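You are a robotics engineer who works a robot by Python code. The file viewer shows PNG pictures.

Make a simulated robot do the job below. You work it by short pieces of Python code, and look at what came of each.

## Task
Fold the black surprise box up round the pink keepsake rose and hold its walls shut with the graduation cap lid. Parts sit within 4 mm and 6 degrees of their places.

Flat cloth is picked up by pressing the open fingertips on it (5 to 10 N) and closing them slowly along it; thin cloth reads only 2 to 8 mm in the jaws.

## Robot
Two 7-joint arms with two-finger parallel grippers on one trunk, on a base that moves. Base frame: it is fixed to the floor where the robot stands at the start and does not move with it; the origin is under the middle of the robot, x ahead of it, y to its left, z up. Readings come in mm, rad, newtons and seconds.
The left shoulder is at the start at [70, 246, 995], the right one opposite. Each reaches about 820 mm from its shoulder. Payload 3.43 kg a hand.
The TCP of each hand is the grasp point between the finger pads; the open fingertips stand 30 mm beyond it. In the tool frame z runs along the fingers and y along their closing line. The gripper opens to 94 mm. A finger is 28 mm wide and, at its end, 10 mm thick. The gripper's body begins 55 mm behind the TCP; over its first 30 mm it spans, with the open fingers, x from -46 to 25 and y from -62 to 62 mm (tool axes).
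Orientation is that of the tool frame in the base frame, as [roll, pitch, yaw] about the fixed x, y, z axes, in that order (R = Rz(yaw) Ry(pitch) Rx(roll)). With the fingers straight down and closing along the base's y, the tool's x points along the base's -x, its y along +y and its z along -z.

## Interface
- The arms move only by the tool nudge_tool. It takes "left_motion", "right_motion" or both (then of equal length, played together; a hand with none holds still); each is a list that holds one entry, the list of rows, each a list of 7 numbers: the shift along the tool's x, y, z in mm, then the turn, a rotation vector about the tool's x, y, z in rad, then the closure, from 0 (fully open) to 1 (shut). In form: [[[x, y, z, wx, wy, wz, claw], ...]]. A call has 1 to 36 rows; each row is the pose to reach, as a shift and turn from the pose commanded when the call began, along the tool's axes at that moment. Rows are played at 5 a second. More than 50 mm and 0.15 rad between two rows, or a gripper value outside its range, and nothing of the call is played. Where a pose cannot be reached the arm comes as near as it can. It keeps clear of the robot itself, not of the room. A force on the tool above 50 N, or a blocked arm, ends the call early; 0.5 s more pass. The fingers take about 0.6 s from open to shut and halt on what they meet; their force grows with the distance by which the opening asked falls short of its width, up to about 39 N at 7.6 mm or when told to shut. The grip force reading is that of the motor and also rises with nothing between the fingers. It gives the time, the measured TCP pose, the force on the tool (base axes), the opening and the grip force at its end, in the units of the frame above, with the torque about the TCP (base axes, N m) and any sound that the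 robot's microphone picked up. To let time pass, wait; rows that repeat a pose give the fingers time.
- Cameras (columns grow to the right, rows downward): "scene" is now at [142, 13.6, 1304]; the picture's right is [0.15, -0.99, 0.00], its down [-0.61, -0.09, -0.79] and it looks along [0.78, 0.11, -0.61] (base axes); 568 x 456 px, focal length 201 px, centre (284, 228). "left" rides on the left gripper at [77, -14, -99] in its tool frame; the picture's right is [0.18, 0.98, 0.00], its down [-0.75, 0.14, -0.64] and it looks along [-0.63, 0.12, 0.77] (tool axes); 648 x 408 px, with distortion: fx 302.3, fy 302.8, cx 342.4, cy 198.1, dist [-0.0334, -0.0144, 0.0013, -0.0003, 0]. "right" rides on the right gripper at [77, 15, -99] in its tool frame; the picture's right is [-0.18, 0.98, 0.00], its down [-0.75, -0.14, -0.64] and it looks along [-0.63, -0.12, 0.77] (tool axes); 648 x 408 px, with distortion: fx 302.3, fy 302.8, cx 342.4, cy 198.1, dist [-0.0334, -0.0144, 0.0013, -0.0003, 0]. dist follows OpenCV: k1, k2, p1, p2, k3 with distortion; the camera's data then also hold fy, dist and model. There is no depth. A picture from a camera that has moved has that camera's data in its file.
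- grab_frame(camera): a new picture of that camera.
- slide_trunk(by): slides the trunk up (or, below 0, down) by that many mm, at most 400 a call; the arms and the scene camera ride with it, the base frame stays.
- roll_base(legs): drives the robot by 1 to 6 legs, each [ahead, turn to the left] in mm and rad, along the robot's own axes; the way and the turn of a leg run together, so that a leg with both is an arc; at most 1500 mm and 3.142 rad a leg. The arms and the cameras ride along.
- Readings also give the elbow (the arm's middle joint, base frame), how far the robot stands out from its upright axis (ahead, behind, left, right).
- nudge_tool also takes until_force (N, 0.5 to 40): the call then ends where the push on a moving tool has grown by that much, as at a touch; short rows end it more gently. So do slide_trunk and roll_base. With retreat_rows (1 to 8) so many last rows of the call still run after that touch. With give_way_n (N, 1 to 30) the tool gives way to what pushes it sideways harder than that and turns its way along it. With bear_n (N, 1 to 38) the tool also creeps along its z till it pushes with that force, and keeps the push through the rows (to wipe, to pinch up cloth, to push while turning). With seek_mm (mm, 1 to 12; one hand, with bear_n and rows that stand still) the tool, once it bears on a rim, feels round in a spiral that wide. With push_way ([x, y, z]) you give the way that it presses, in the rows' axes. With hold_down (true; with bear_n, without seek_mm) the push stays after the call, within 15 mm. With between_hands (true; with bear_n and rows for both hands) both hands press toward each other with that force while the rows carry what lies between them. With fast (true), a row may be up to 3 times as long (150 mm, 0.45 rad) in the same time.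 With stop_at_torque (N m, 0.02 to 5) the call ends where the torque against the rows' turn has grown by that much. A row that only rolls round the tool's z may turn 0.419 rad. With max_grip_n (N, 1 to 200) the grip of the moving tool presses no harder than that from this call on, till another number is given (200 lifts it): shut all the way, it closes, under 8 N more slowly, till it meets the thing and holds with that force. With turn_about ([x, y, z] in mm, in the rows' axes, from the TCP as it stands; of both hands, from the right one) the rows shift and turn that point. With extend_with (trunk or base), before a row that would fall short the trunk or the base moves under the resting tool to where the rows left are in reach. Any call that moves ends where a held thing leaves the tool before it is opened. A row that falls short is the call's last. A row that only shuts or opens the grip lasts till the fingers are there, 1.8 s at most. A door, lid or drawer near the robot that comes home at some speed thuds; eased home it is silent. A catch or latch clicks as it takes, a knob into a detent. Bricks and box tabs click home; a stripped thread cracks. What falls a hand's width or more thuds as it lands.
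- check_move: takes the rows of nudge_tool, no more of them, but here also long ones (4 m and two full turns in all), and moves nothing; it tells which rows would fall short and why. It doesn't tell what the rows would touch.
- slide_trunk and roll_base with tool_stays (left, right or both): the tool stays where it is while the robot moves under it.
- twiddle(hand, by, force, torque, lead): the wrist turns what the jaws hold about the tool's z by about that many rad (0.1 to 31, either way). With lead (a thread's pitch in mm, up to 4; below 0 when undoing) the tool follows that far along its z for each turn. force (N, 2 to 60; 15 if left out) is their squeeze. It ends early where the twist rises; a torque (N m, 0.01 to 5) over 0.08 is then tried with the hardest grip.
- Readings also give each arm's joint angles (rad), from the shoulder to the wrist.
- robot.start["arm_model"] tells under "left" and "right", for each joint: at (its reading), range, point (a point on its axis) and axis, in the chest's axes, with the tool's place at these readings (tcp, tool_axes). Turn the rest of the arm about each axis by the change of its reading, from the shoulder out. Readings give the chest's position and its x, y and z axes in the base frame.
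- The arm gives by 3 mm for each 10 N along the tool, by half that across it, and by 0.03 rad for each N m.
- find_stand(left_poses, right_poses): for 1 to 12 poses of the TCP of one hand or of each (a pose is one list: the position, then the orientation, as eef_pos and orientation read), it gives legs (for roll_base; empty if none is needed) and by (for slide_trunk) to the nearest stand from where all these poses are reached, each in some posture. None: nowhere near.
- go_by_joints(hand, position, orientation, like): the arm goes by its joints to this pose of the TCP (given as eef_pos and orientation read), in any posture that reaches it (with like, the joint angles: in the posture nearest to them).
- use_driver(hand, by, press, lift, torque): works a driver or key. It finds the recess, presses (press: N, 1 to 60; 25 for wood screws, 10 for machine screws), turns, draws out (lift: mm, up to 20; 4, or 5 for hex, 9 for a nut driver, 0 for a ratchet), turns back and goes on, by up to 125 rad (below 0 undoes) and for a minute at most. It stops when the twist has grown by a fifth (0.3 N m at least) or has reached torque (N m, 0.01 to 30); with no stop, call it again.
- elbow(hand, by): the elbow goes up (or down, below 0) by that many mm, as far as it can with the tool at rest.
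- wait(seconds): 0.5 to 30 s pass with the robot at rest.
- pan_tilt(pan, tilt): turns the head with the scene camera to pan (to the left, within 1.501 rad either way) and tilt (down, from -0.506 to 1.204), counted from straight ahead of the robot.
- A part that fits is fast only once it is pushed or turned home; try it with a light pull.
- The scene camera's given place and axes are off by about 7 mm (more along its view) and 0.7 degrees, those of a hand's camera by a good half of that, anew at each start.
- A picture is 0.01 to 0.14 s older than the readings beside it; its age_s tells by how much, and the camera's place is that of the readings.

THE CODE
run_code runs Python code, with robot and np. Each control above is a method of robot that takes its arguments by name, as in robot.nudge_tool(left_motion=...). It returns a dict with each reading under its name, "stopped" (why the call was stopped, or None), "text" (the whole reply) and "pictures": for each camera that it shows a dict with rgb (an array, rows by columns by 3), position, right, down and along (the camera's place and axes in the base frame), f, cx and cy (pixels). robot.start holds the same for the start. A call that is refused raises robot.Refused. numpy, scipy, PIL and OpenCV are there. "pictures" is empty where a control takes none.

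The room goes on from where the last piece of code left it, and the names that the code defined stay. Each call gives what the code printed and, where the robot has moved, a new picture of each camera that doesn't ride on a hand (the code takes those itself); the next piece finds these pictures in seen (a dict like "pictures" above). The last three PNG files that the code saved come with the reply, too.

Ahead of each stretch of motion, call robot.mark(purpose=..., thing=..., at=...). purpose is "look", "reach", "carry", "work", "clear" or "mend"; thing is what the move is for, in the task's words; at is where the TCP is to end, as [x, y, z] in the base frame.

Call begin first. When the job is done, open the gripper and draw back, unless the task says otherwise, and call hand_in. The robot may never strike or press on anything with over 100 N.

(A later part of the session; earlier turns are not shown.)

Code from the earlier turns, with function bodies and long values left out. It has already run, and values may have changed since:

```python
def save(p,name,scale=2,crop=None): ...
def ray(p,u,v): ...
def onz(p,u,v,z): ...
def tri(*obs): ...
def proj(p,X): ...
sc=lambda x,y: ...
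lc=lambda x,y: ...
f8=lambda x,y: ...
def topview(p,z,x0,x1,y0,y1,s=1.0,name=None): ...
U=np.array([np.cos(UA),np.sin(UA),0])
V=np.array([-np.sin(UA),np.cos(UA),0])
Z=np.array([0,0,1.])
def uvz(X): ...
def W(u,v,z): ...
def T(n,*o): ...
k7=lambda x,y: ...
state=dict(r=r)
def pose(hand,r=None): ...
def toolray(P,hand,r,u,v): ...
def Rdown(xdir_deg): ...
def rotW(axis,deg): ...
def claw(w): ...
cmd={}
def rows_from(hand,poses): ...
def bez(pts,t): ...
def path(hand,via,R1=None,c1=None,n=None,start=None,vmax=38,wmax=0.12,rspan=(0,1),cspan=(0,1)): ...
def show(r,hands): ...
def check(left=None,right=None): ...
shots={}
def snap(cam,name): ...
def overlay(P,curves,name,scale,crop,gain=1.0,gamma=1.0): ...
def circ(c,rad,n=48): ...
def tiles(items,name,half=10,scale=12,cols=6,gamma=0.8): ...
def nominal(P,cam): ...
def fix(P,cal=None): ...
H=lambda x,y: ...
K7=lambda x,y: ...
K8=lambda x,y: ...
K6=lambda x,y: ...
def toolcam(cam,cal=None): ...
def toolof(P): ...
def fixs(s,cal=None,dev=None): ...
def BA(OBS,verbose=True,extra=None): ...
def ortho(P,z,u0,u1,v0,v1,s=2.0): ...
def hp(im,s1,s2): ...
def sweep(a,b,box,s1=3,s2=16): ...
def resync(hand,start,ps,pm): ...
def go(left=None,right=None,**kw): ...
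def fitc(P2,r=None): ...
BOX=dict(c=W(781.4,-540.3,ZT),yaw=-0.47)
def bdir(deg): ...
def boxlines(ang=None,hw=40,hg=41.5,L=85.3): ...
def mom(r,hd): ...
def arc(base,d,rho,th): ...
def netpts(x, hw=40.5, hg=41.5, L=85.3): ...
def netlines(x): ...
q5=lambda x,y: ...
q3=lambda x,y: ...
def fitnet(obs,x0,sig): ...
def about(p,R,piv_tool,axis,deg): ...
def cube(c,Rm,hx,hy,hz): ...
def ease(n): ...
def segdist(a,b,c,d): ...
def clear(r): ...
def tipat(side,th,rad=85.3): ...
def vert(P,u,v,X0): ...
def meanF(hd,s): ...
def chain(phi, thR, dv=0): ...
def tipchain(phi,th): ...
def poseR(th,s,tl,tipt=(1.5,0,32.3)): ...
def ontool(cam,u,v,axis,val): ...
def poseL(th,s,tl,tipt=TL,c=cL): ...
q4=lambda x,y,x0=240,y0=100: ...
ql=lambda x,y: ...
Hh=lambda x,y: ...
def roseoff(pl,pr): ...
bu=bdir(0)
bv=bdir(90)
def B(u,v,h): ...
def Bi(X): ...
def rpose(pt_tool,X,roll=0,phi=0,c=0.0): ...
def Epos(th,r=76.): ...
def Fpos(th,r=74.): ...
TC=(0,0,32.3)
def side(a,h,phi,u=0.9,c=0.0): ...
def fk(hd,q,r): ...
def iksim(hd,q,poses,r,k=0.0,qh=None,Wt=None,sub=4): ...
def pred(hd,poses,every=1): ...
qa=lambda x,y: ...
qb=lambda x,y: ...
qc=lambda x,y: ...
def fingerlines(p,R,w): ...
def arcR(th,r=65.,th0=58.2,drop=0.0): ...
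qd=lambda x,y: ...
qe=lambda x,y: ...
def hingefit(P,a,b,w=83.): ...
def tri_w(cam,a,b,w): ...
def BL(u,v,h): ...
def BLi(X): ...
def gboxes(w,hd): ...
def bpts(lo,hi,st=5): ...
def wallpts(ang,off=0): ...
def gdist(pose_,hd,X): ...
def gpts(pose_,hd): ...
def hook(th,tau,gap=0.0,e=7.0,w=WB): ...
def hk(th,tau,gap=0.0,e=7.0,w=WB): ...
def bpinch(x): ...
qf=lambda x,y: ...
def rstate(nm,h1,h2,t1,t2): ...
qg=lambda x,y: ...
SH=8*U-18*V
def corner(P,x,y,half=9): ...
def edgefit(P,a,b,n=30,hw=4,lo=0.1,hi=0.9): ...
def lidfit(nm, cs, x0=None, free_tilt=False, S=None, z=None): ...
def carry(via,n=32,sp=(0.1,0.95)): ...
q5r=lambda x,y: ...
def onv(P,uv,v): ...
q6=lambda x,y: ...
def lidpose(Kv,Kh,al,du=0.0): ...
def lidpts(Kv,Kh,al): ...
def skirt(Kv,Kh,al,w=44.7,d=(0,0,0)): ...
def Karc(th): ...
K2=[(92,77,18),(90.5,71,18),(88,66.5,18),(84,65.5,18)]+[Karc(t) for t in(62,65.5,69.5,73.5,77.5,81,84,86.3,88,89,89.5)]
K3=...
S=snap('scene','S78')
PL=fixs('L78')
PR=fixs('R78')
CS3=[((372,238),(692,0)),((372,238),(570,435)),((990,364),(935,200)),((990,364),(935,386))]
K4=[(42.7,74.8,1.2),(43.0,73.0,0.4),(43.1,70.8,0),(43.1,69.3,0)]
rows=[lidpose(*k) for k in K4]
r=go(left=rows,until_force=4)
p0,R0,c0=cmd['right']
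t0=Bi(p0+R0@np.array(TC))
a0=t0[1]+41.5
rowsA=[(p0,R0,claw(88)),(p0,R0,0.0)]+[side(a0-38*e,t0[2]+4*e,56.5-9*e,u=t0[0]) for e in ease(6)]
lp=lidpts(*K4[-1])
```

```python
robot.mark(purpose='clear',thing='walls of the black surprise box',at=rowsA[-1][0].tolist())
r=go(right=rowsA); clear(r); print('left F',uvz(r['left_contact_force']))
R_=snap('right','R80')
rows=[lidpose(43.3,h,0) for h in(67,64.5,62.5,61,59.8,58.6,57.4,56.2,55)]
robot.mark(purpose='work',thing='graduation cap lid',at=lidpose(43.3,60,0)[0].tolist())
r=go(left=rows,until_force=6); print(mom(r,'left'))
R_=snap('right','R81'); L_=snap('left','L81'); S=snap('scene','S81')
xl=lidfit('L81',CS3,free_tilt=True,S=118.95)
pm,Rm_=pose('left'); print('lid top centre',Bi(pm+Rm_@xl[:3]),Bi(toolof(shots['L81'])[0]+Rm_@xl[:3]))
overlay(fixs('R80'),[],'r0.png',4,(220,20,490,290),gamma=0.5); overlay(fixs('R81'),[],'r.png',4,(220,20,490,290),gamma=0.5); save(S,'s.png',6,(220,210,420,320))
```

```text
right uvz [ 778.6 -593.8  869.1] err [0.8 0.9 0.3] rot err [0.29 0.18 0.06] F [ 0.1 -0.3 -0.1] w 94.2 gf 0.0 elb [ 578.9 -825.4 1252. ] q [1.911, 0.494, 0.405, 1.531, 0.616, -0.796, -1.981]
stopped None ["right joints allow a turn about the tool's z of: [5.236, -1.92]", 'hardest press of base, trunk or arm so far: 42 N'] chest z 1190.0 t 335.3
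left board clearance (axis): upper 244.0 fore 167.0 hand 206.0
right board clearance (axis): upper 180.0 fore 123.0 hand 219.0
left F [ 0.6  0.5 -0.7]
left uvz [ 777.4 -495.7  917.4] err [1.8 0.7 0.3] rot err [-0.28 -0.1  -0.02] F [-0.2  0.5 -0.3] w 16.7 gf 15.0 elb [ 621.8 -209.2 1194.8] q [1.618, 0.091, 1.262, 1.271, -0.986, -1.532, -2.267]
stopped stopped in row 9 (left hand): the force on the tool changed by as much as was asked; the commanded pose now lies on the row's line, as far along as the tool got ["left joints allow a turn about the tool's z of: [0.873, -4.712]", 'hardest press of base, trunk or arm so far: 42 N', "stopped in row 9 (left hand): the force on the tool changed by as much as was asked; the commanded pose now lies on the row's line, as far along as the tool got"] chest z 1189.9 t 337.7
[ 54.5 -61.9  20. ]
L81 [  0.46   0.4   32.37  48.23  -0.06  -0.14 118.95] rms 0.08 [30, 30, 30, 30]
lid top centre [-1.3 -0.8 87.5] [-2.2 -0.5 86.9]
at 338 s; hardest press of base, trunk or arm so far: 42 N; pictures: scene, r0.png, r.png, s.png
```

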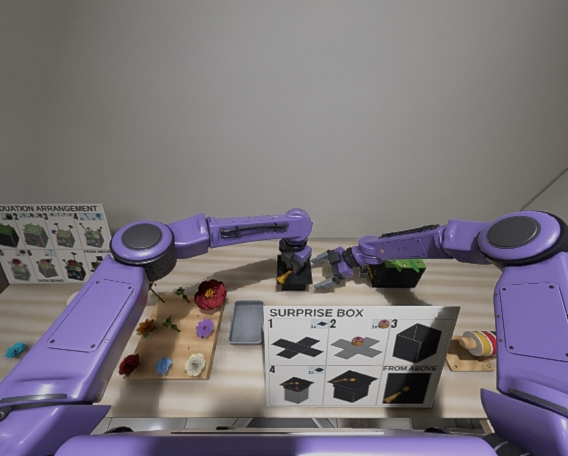

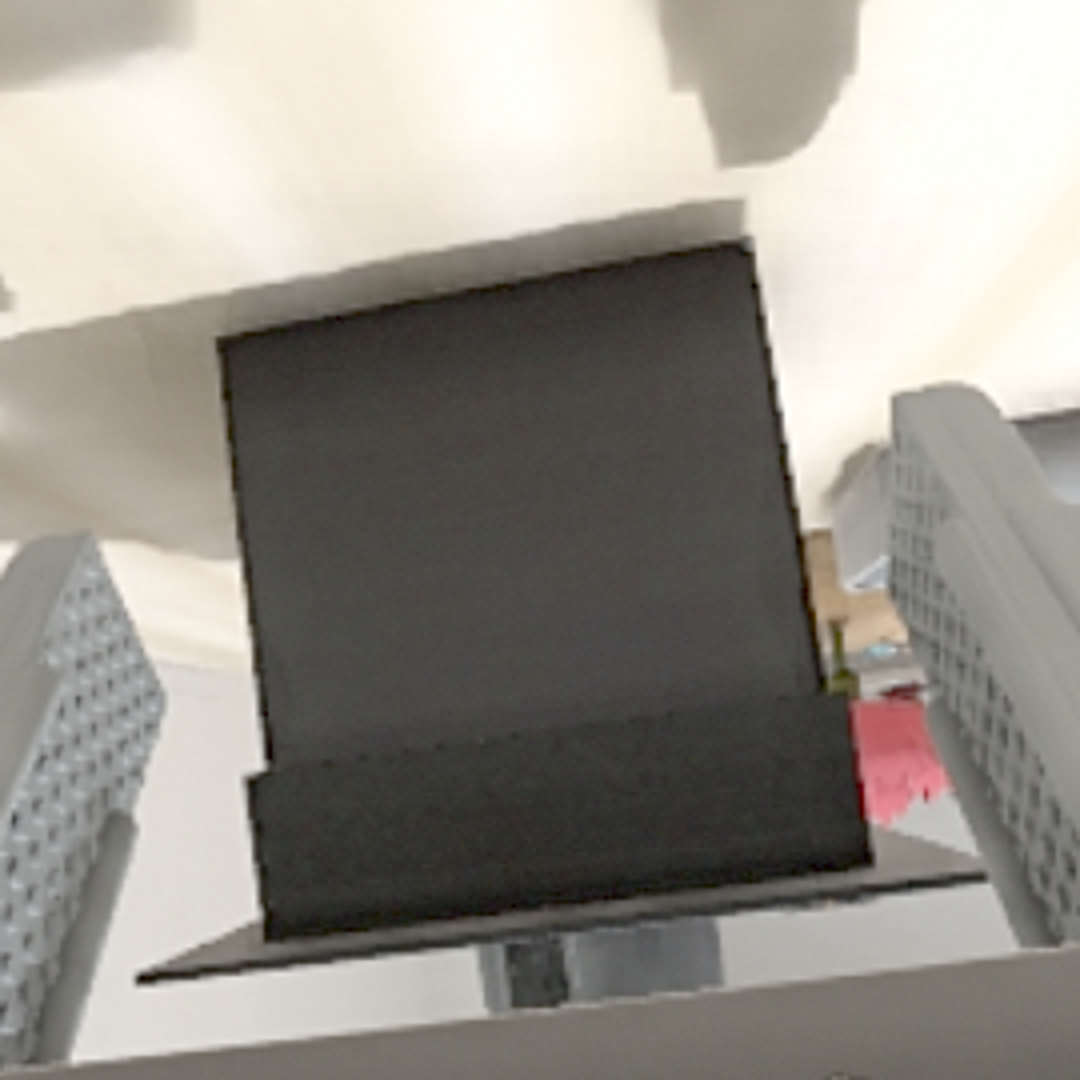

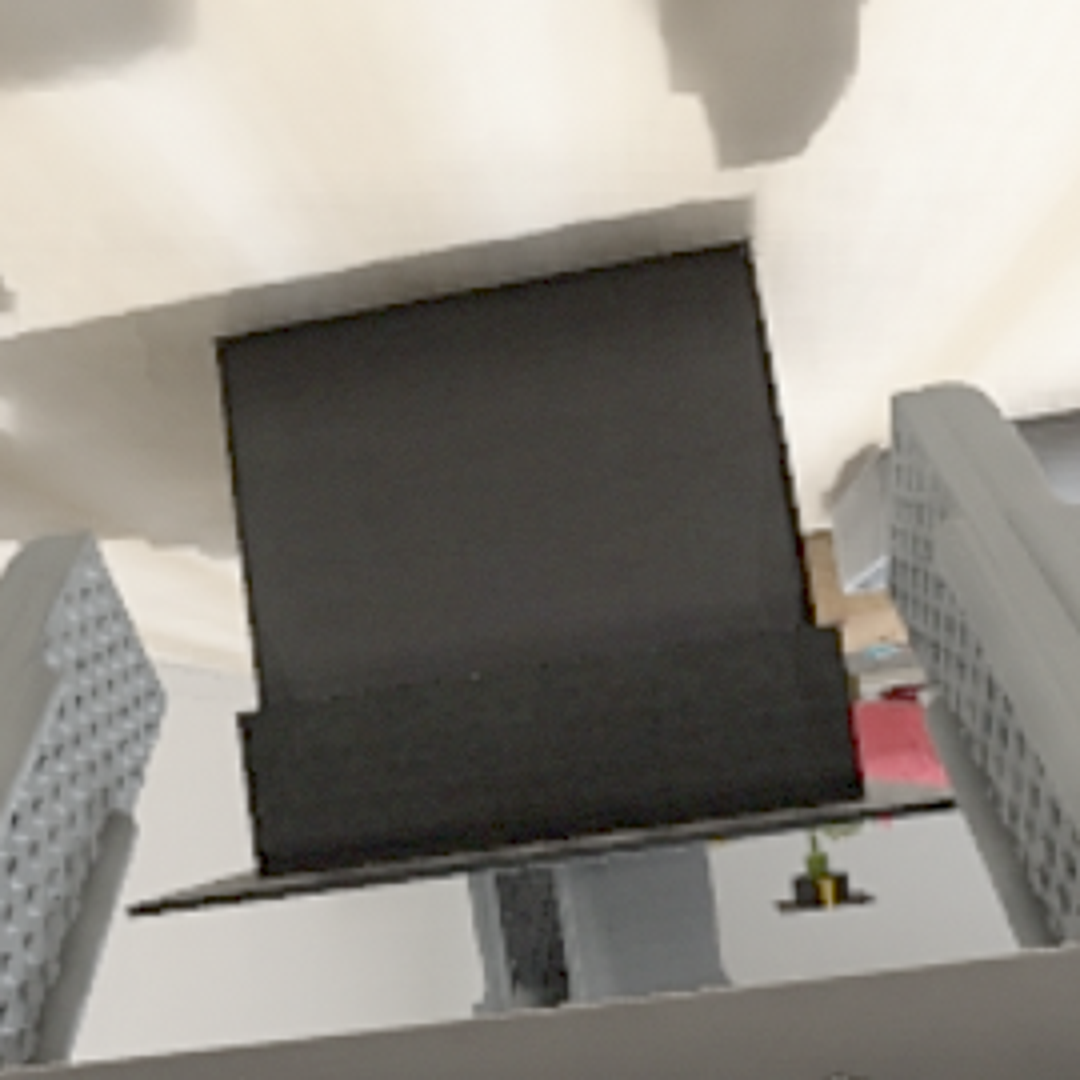

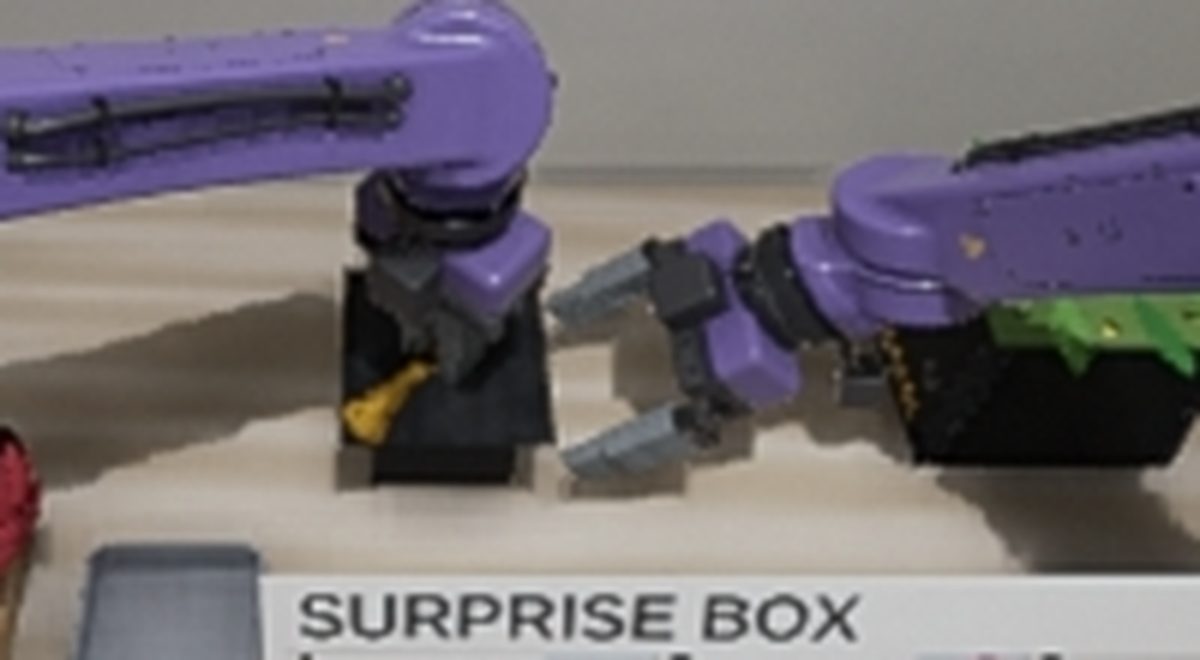

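```python
pl,Rl,cl=cmd['left']
rowsL=[(pl,Rl,claw(24)),(pl+0.5*Z,Rl,claw(32)),(pl+5*Z,Rl,claw(36))]
endL=pl+125*Z+95*V
rowsL+=path('left',[pl+80*Z,endL],c1=0.0,start=rowsL[-1],cspan=(0.15,0.9),n=8)
pr,Rr,cr=cmd['right']; t0=Bi(pr+Rr@np.array(TC)); a0=t0[1]+41.5
rowsA=[side(a0+(-62-a0)*min(1,1.25*e),t0[2]+(160-t0[2])*e**1.15,47.5-15.5*min(1,1.3*e),u=t0[0]) for e in ease(11)]
lp=lidpts(43.3,60,0); print([round(gdist((p-2*Z,R,c),'right',lp)) for p,R,c in rowsA]); print([uvz(p+R@np.array([77,15,-99]))[1:].tolist() for p,R,c in rowsA])
print([round(gdist(a,'right',gpts(b,'left')[::7])) for a,b in zip(rowsA,rowsL)])
print(check(left=rowsL,right=rowsA)); pred('right',rowsA,5); pred('left',rowsL,5)
```

```text
[23, 20, 16, 16, 24, 36, 48, 61, 71, 79, 84]
[[-720.7, 885.1], [-722.4, 895.6], [-724.4, 909.5], [-726.5, 926.2], [-728.4, 944.6], [-730.2, 964.0], [-731.7, 983.2], [-733.2, 1000.7], [-733.9, 1012.3], [-733.9, 1021.7], [-733.9, 1028.0]]
[53, 50, 48, 49, 54, 66, 83, 102, 121, 134, 144]
every row is in reach
0 elb [ 578.4 -825.7 1258.9] wr [ 776.3 -733.9 1003.6] board 185.0 127.0 216.0 lim 0.89 [ 1.94  0.49  0.39  1.55  0.61 -0.79 -1.97]
5 elb [ 561.3 -797.3 1329.6] wr [ 776.4 -722.1 1082.9] board 232.0 168.0 207.0 lim 0.76 [ 2.21  0.37  0.24  1.67  0.55 -0.78 -1.78]
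10 elb [ 537.1 -780.3 1372.8] wr [ 776.5 -717.  1146. ] board 254.0 202.0 207.0 lim 0.58 [ 2.39  0.3   0.19  1.72  0.54 -0.87 -1.64]
0 elb [ 621.9 -210.6 1195.3] wr [ 774.5 -496.3 1107.1] board 242.0 162.0 203.0 lim 0.49 [ 1.62  0.09  1.26  1.28 -0.99 -1.53 -2.26]
5 elb [ 619.3 -191.5 1227.5] wr [ 774.5 -482.6 1164.8] board 268.0 192.0 203.0 lim 0.56 [ 1.73  0.16  1.3   1.36 -0.88 -1.63 -2.22]
10 elb [ 598.4 -117.2 1263.5] wr [ 774.5 -401.3 1232.1] board 318.0 249.0 203.0 lim 0.76 [ 1.87  0.42  1.32  1.56 -0.77 -1.74 -2.24]
at 338 s; hardest press of base, trunk or arm so far: 42 N; pictures: scene
```

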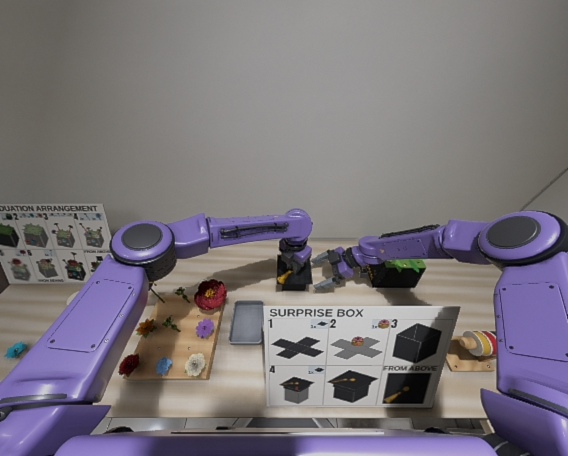

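```python
robot.mark(purpose='clear',thing='graduation cap lid',at=endL.tolist())
r=go(left=[(pl,Rl,claw(28))]+rowsL[1:],right=[(pr,Rr,cr)]+rowsA); clear(r)
R_=snap('right','R82'); L_=snap('left','L82'); S=snap('scene','S82')
PR=fixs('R82'); PL=fixs('L82')
def lidcurves(d=(0,0,0)):
    c=B(d[0],d[1],87.3+d[2]); sq=lambda w,h:np.array([c+a*w*bu+b*w*bv+h*Z for a,b in((1,1),(1,-1),(-1,-1),(-1,1),(1,1))])
    return [sq(59.5,0),sq(44.6,-27),sq(41.5,-87.3)]
overlay(PR,lidcurves((0.8,0,0.5)),'r.png',2,(0,0,648,408),gamma=0.6); overlay(PL,lidcurves((-1.7,0,0)),'l.png',2,(0,0,648,408),gamma=0.6); save(S,'s.png',2)
```

```text
left uvz [ 778.1 -401.6 1041.6] err [ 2.5 -0.2 -0.5] rot err [-0.09 -0.01  0.09] F [-0.1  0.3 -0.5] w 93.6 gf 0.0 elb [ 597.4 -115.8 1264. ] q [1.862, 0.417, 1.323, 1.552, -0.768, -1.745, -2.248]
right uvz [ 776.4 -615.9  984.6] err [-1.2  0.4 -0.3] rot err [0.12 0.29 0.07] F [ 1.3 -0.   0.6] w 94.2 gf 0.0 elb [ 538.7 -784.9 1370.5] q [2.381, 0.316, 0.201, 1.721, 0.517, -0.86, -1.628]
stopped None ["left joints allow a turn about the tool's z of: [1.396, -5.236]", "right joints allow a turn about the tool's z of: [4.887, -2.269]", 'hardest press of base, trunk or arm so far: 42 N'] chest z 1190.2 t 340.8
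left board clearance (axis): upper 319.0 fore 250.0 hand 205.0
right board clearance (axis): upper 253.0 fore 201.0 hand 206.0
at 341 s; hardest press of base, trunk or arm so far: 42 N; pictures: scene, r.png, l.png, s.png
```

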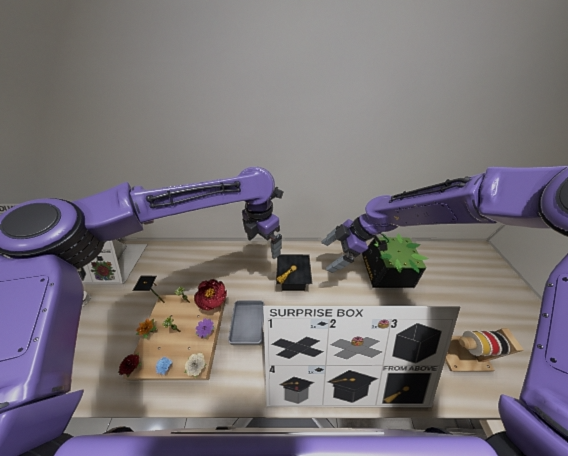

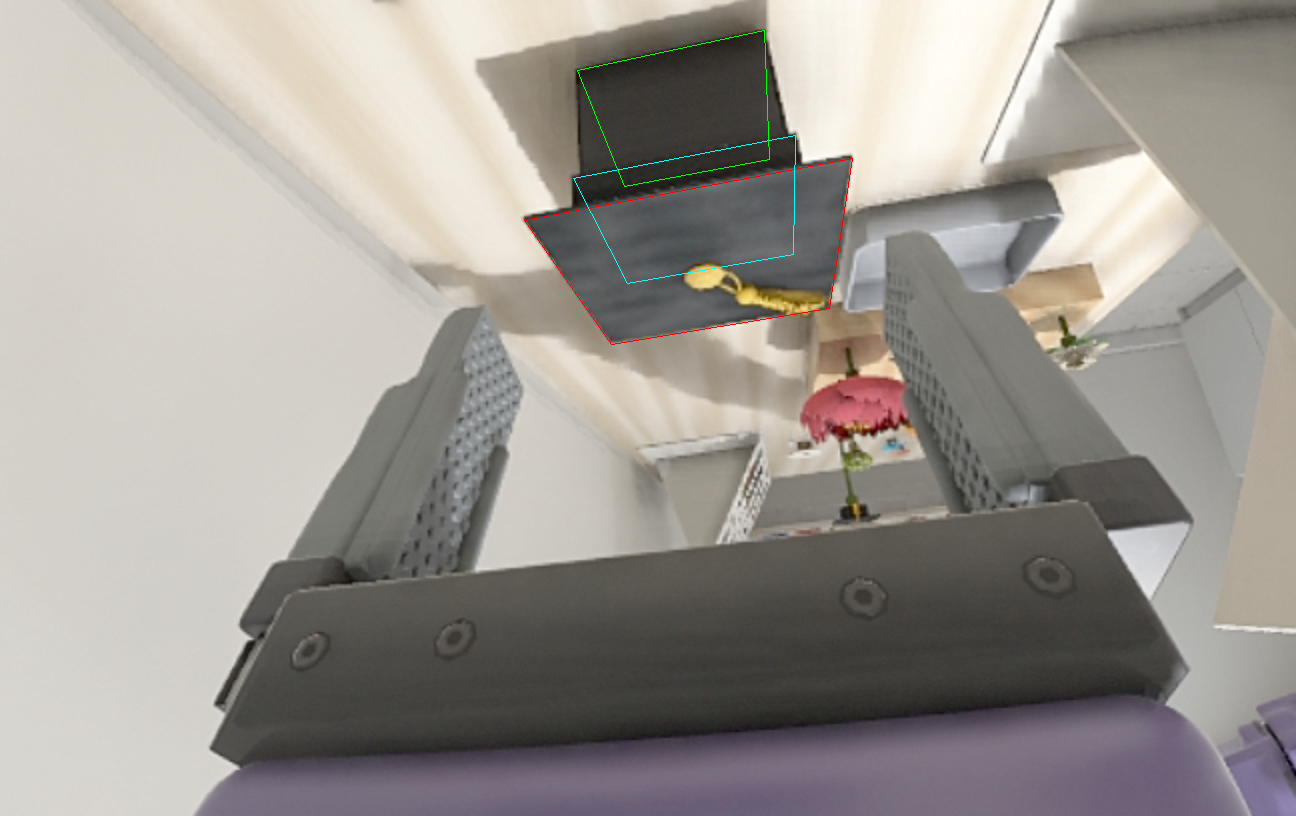

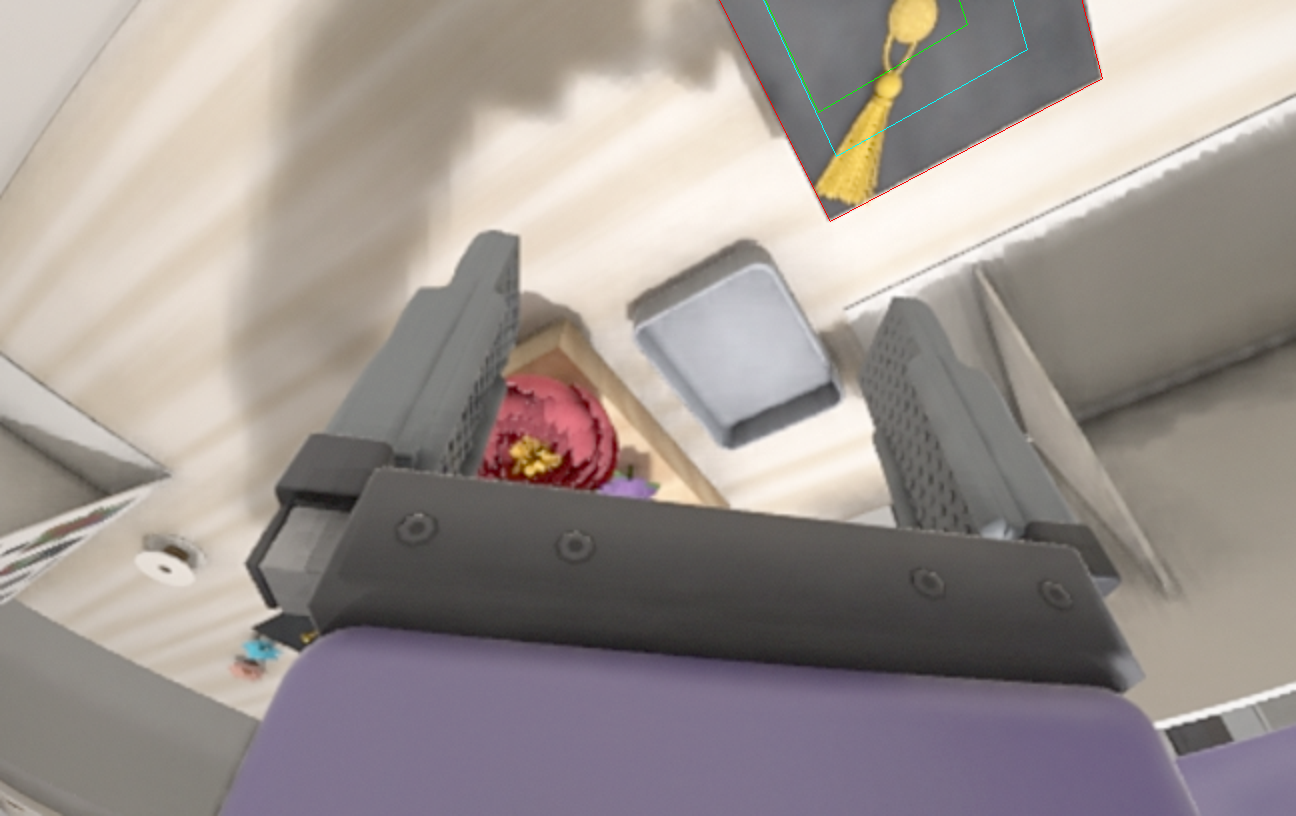

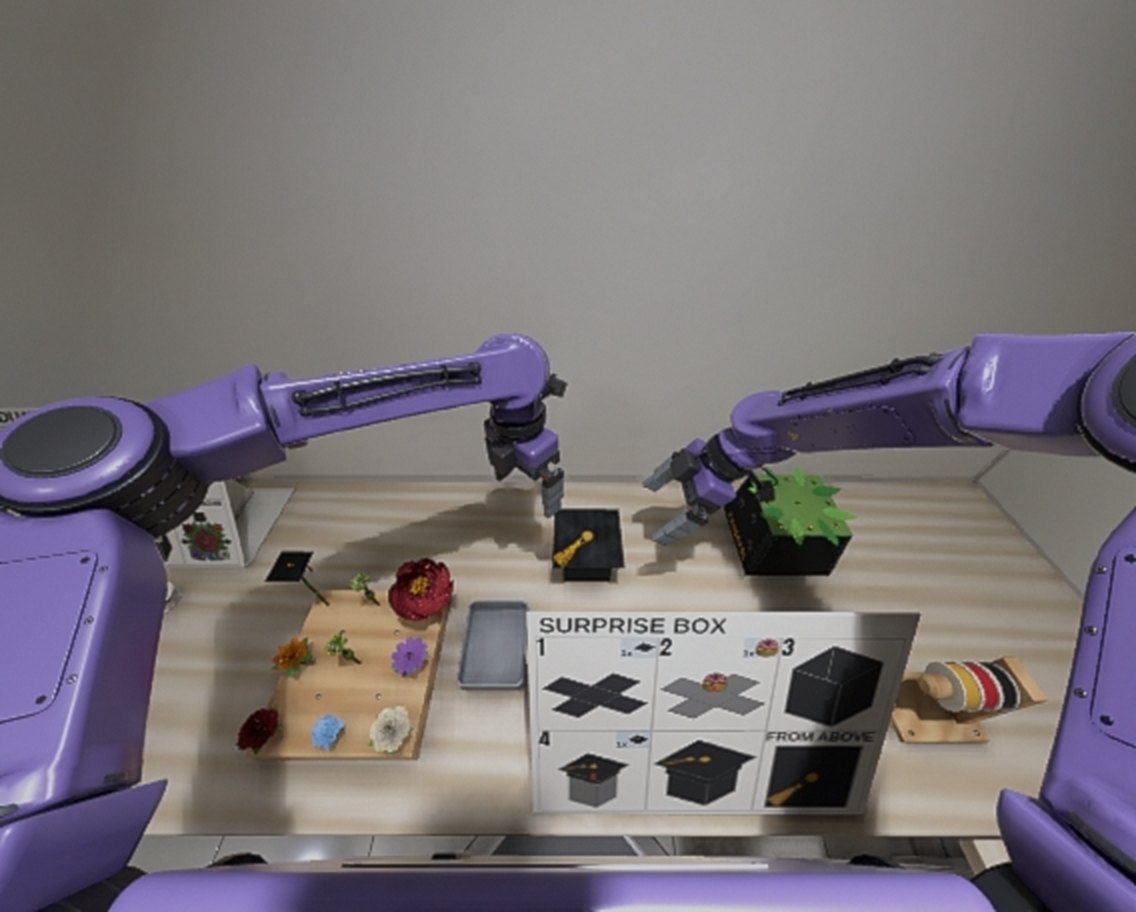

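```python
P=fixs('L66'); c66=BOX['c']-SH
obsL=[(P,'Rt-',Hh(650,152)),(P,'Nt+',Hh(703,110)),(P,'Ft-',Hh(638,468)),(P,'Nh-',Hh(1042,163)),(P,'Lh-',Hh(920,380)),(P,'Rh-',Hh(765,92))]
x=fitnet(obsL,np.array([-8,18,0,0,0,0,84.5,60,83.5,85]),np.array([5,5,1.5,.5,.5,2,3,1,3,3.])); c=BOX['c']+x[0]*U+x[1]*V+x[2]*Z
overlay(P,[circ(c+1*Z,31.5),circ(c+1*Z,28),circ(c+31*Z,25),np.array([c+35.5*Z])],'l.png',7,(365,60,495,190),gamma=0.7)
P=fixs('L75'); c=B(-1.6,1,0)
overlay(P,[circ(c+1*Z,31.5),circ(c+1*Z,28),circ(c+31*Z,25)],'l2.png',8,(430,0,570,70),gamma=0.6)
r=robot.wait(seconds=2); state['r']=r
R_=snap('right','R83'); overlay(fixs('R83'),lidcurves((0.8,0,0.5)),'r.png',5,(245,0,445,185),gamma=0.6)
print('box from first place',np.hypot(*(uvz(BOX['c'])[:2]-[781.4,-540.3])).round(1))
```

```text
fit [-8.9 17.8  3.2 -0.8 -0.3  0.2 86.4 60.  83.6 84.5] res [[-0.1, 0.5], [0.1, 0.0], [-0.9, -0.1], [-2.6, -0.0], [2.1, 0.1], [2.2, -0.9]]
box from first place 44.7
at 343 s; hardest press of base, trunk or arm so far: 42 N; pictures: scene, l.png, l2.png, r.png
```

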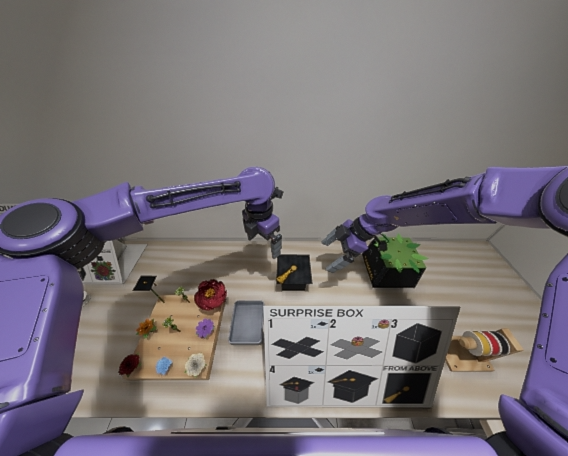

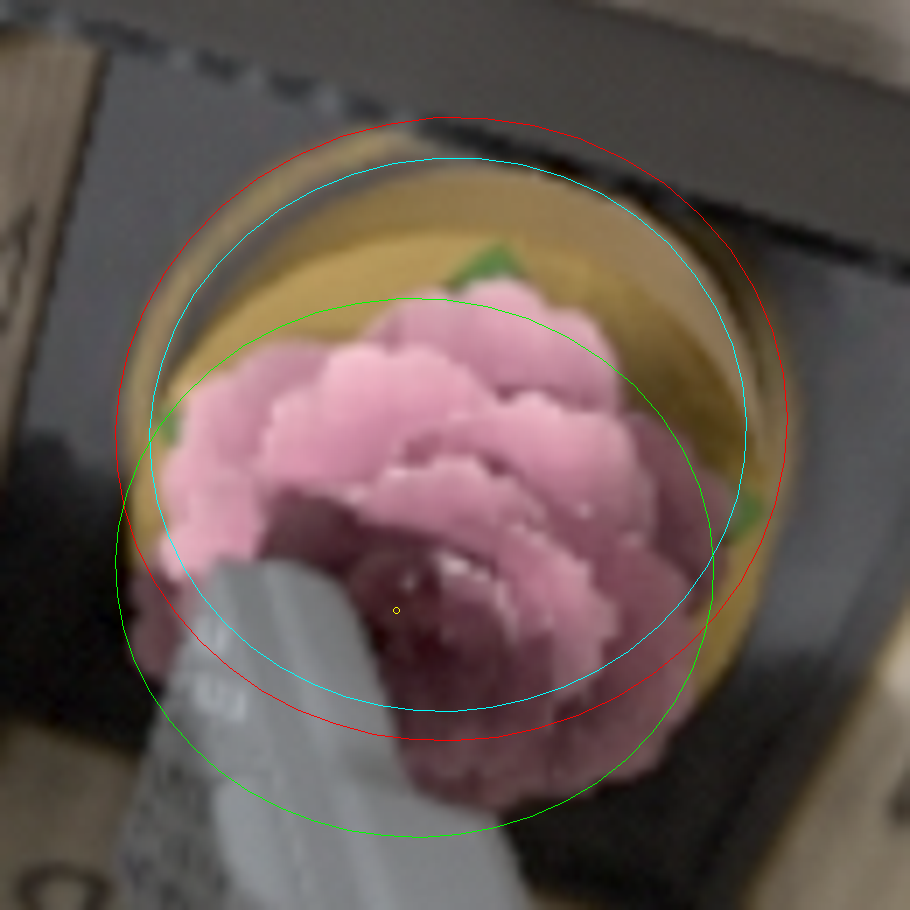

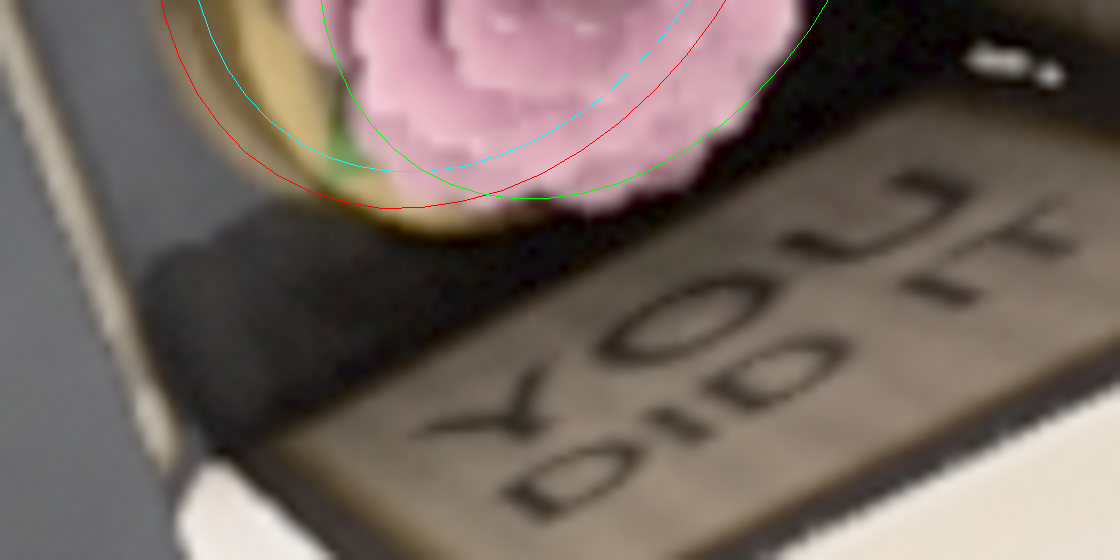

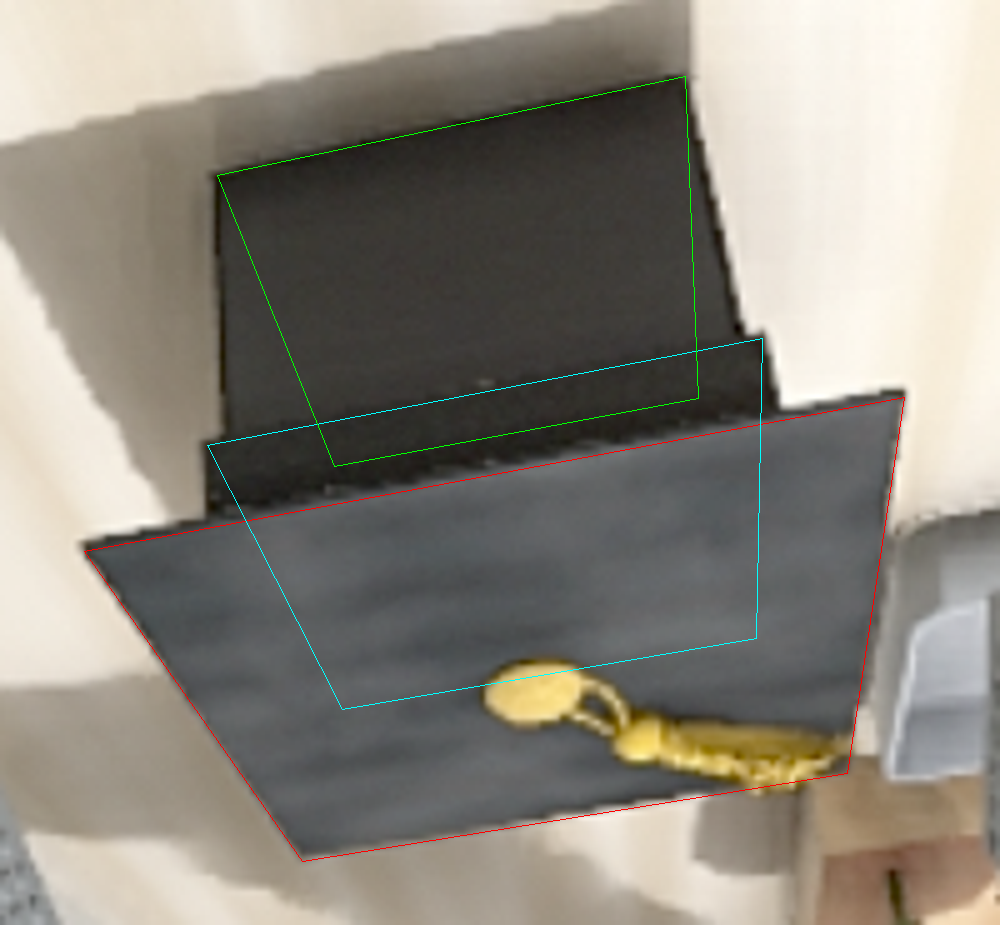

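Request:
hand_in()

```text
Handed in.
```

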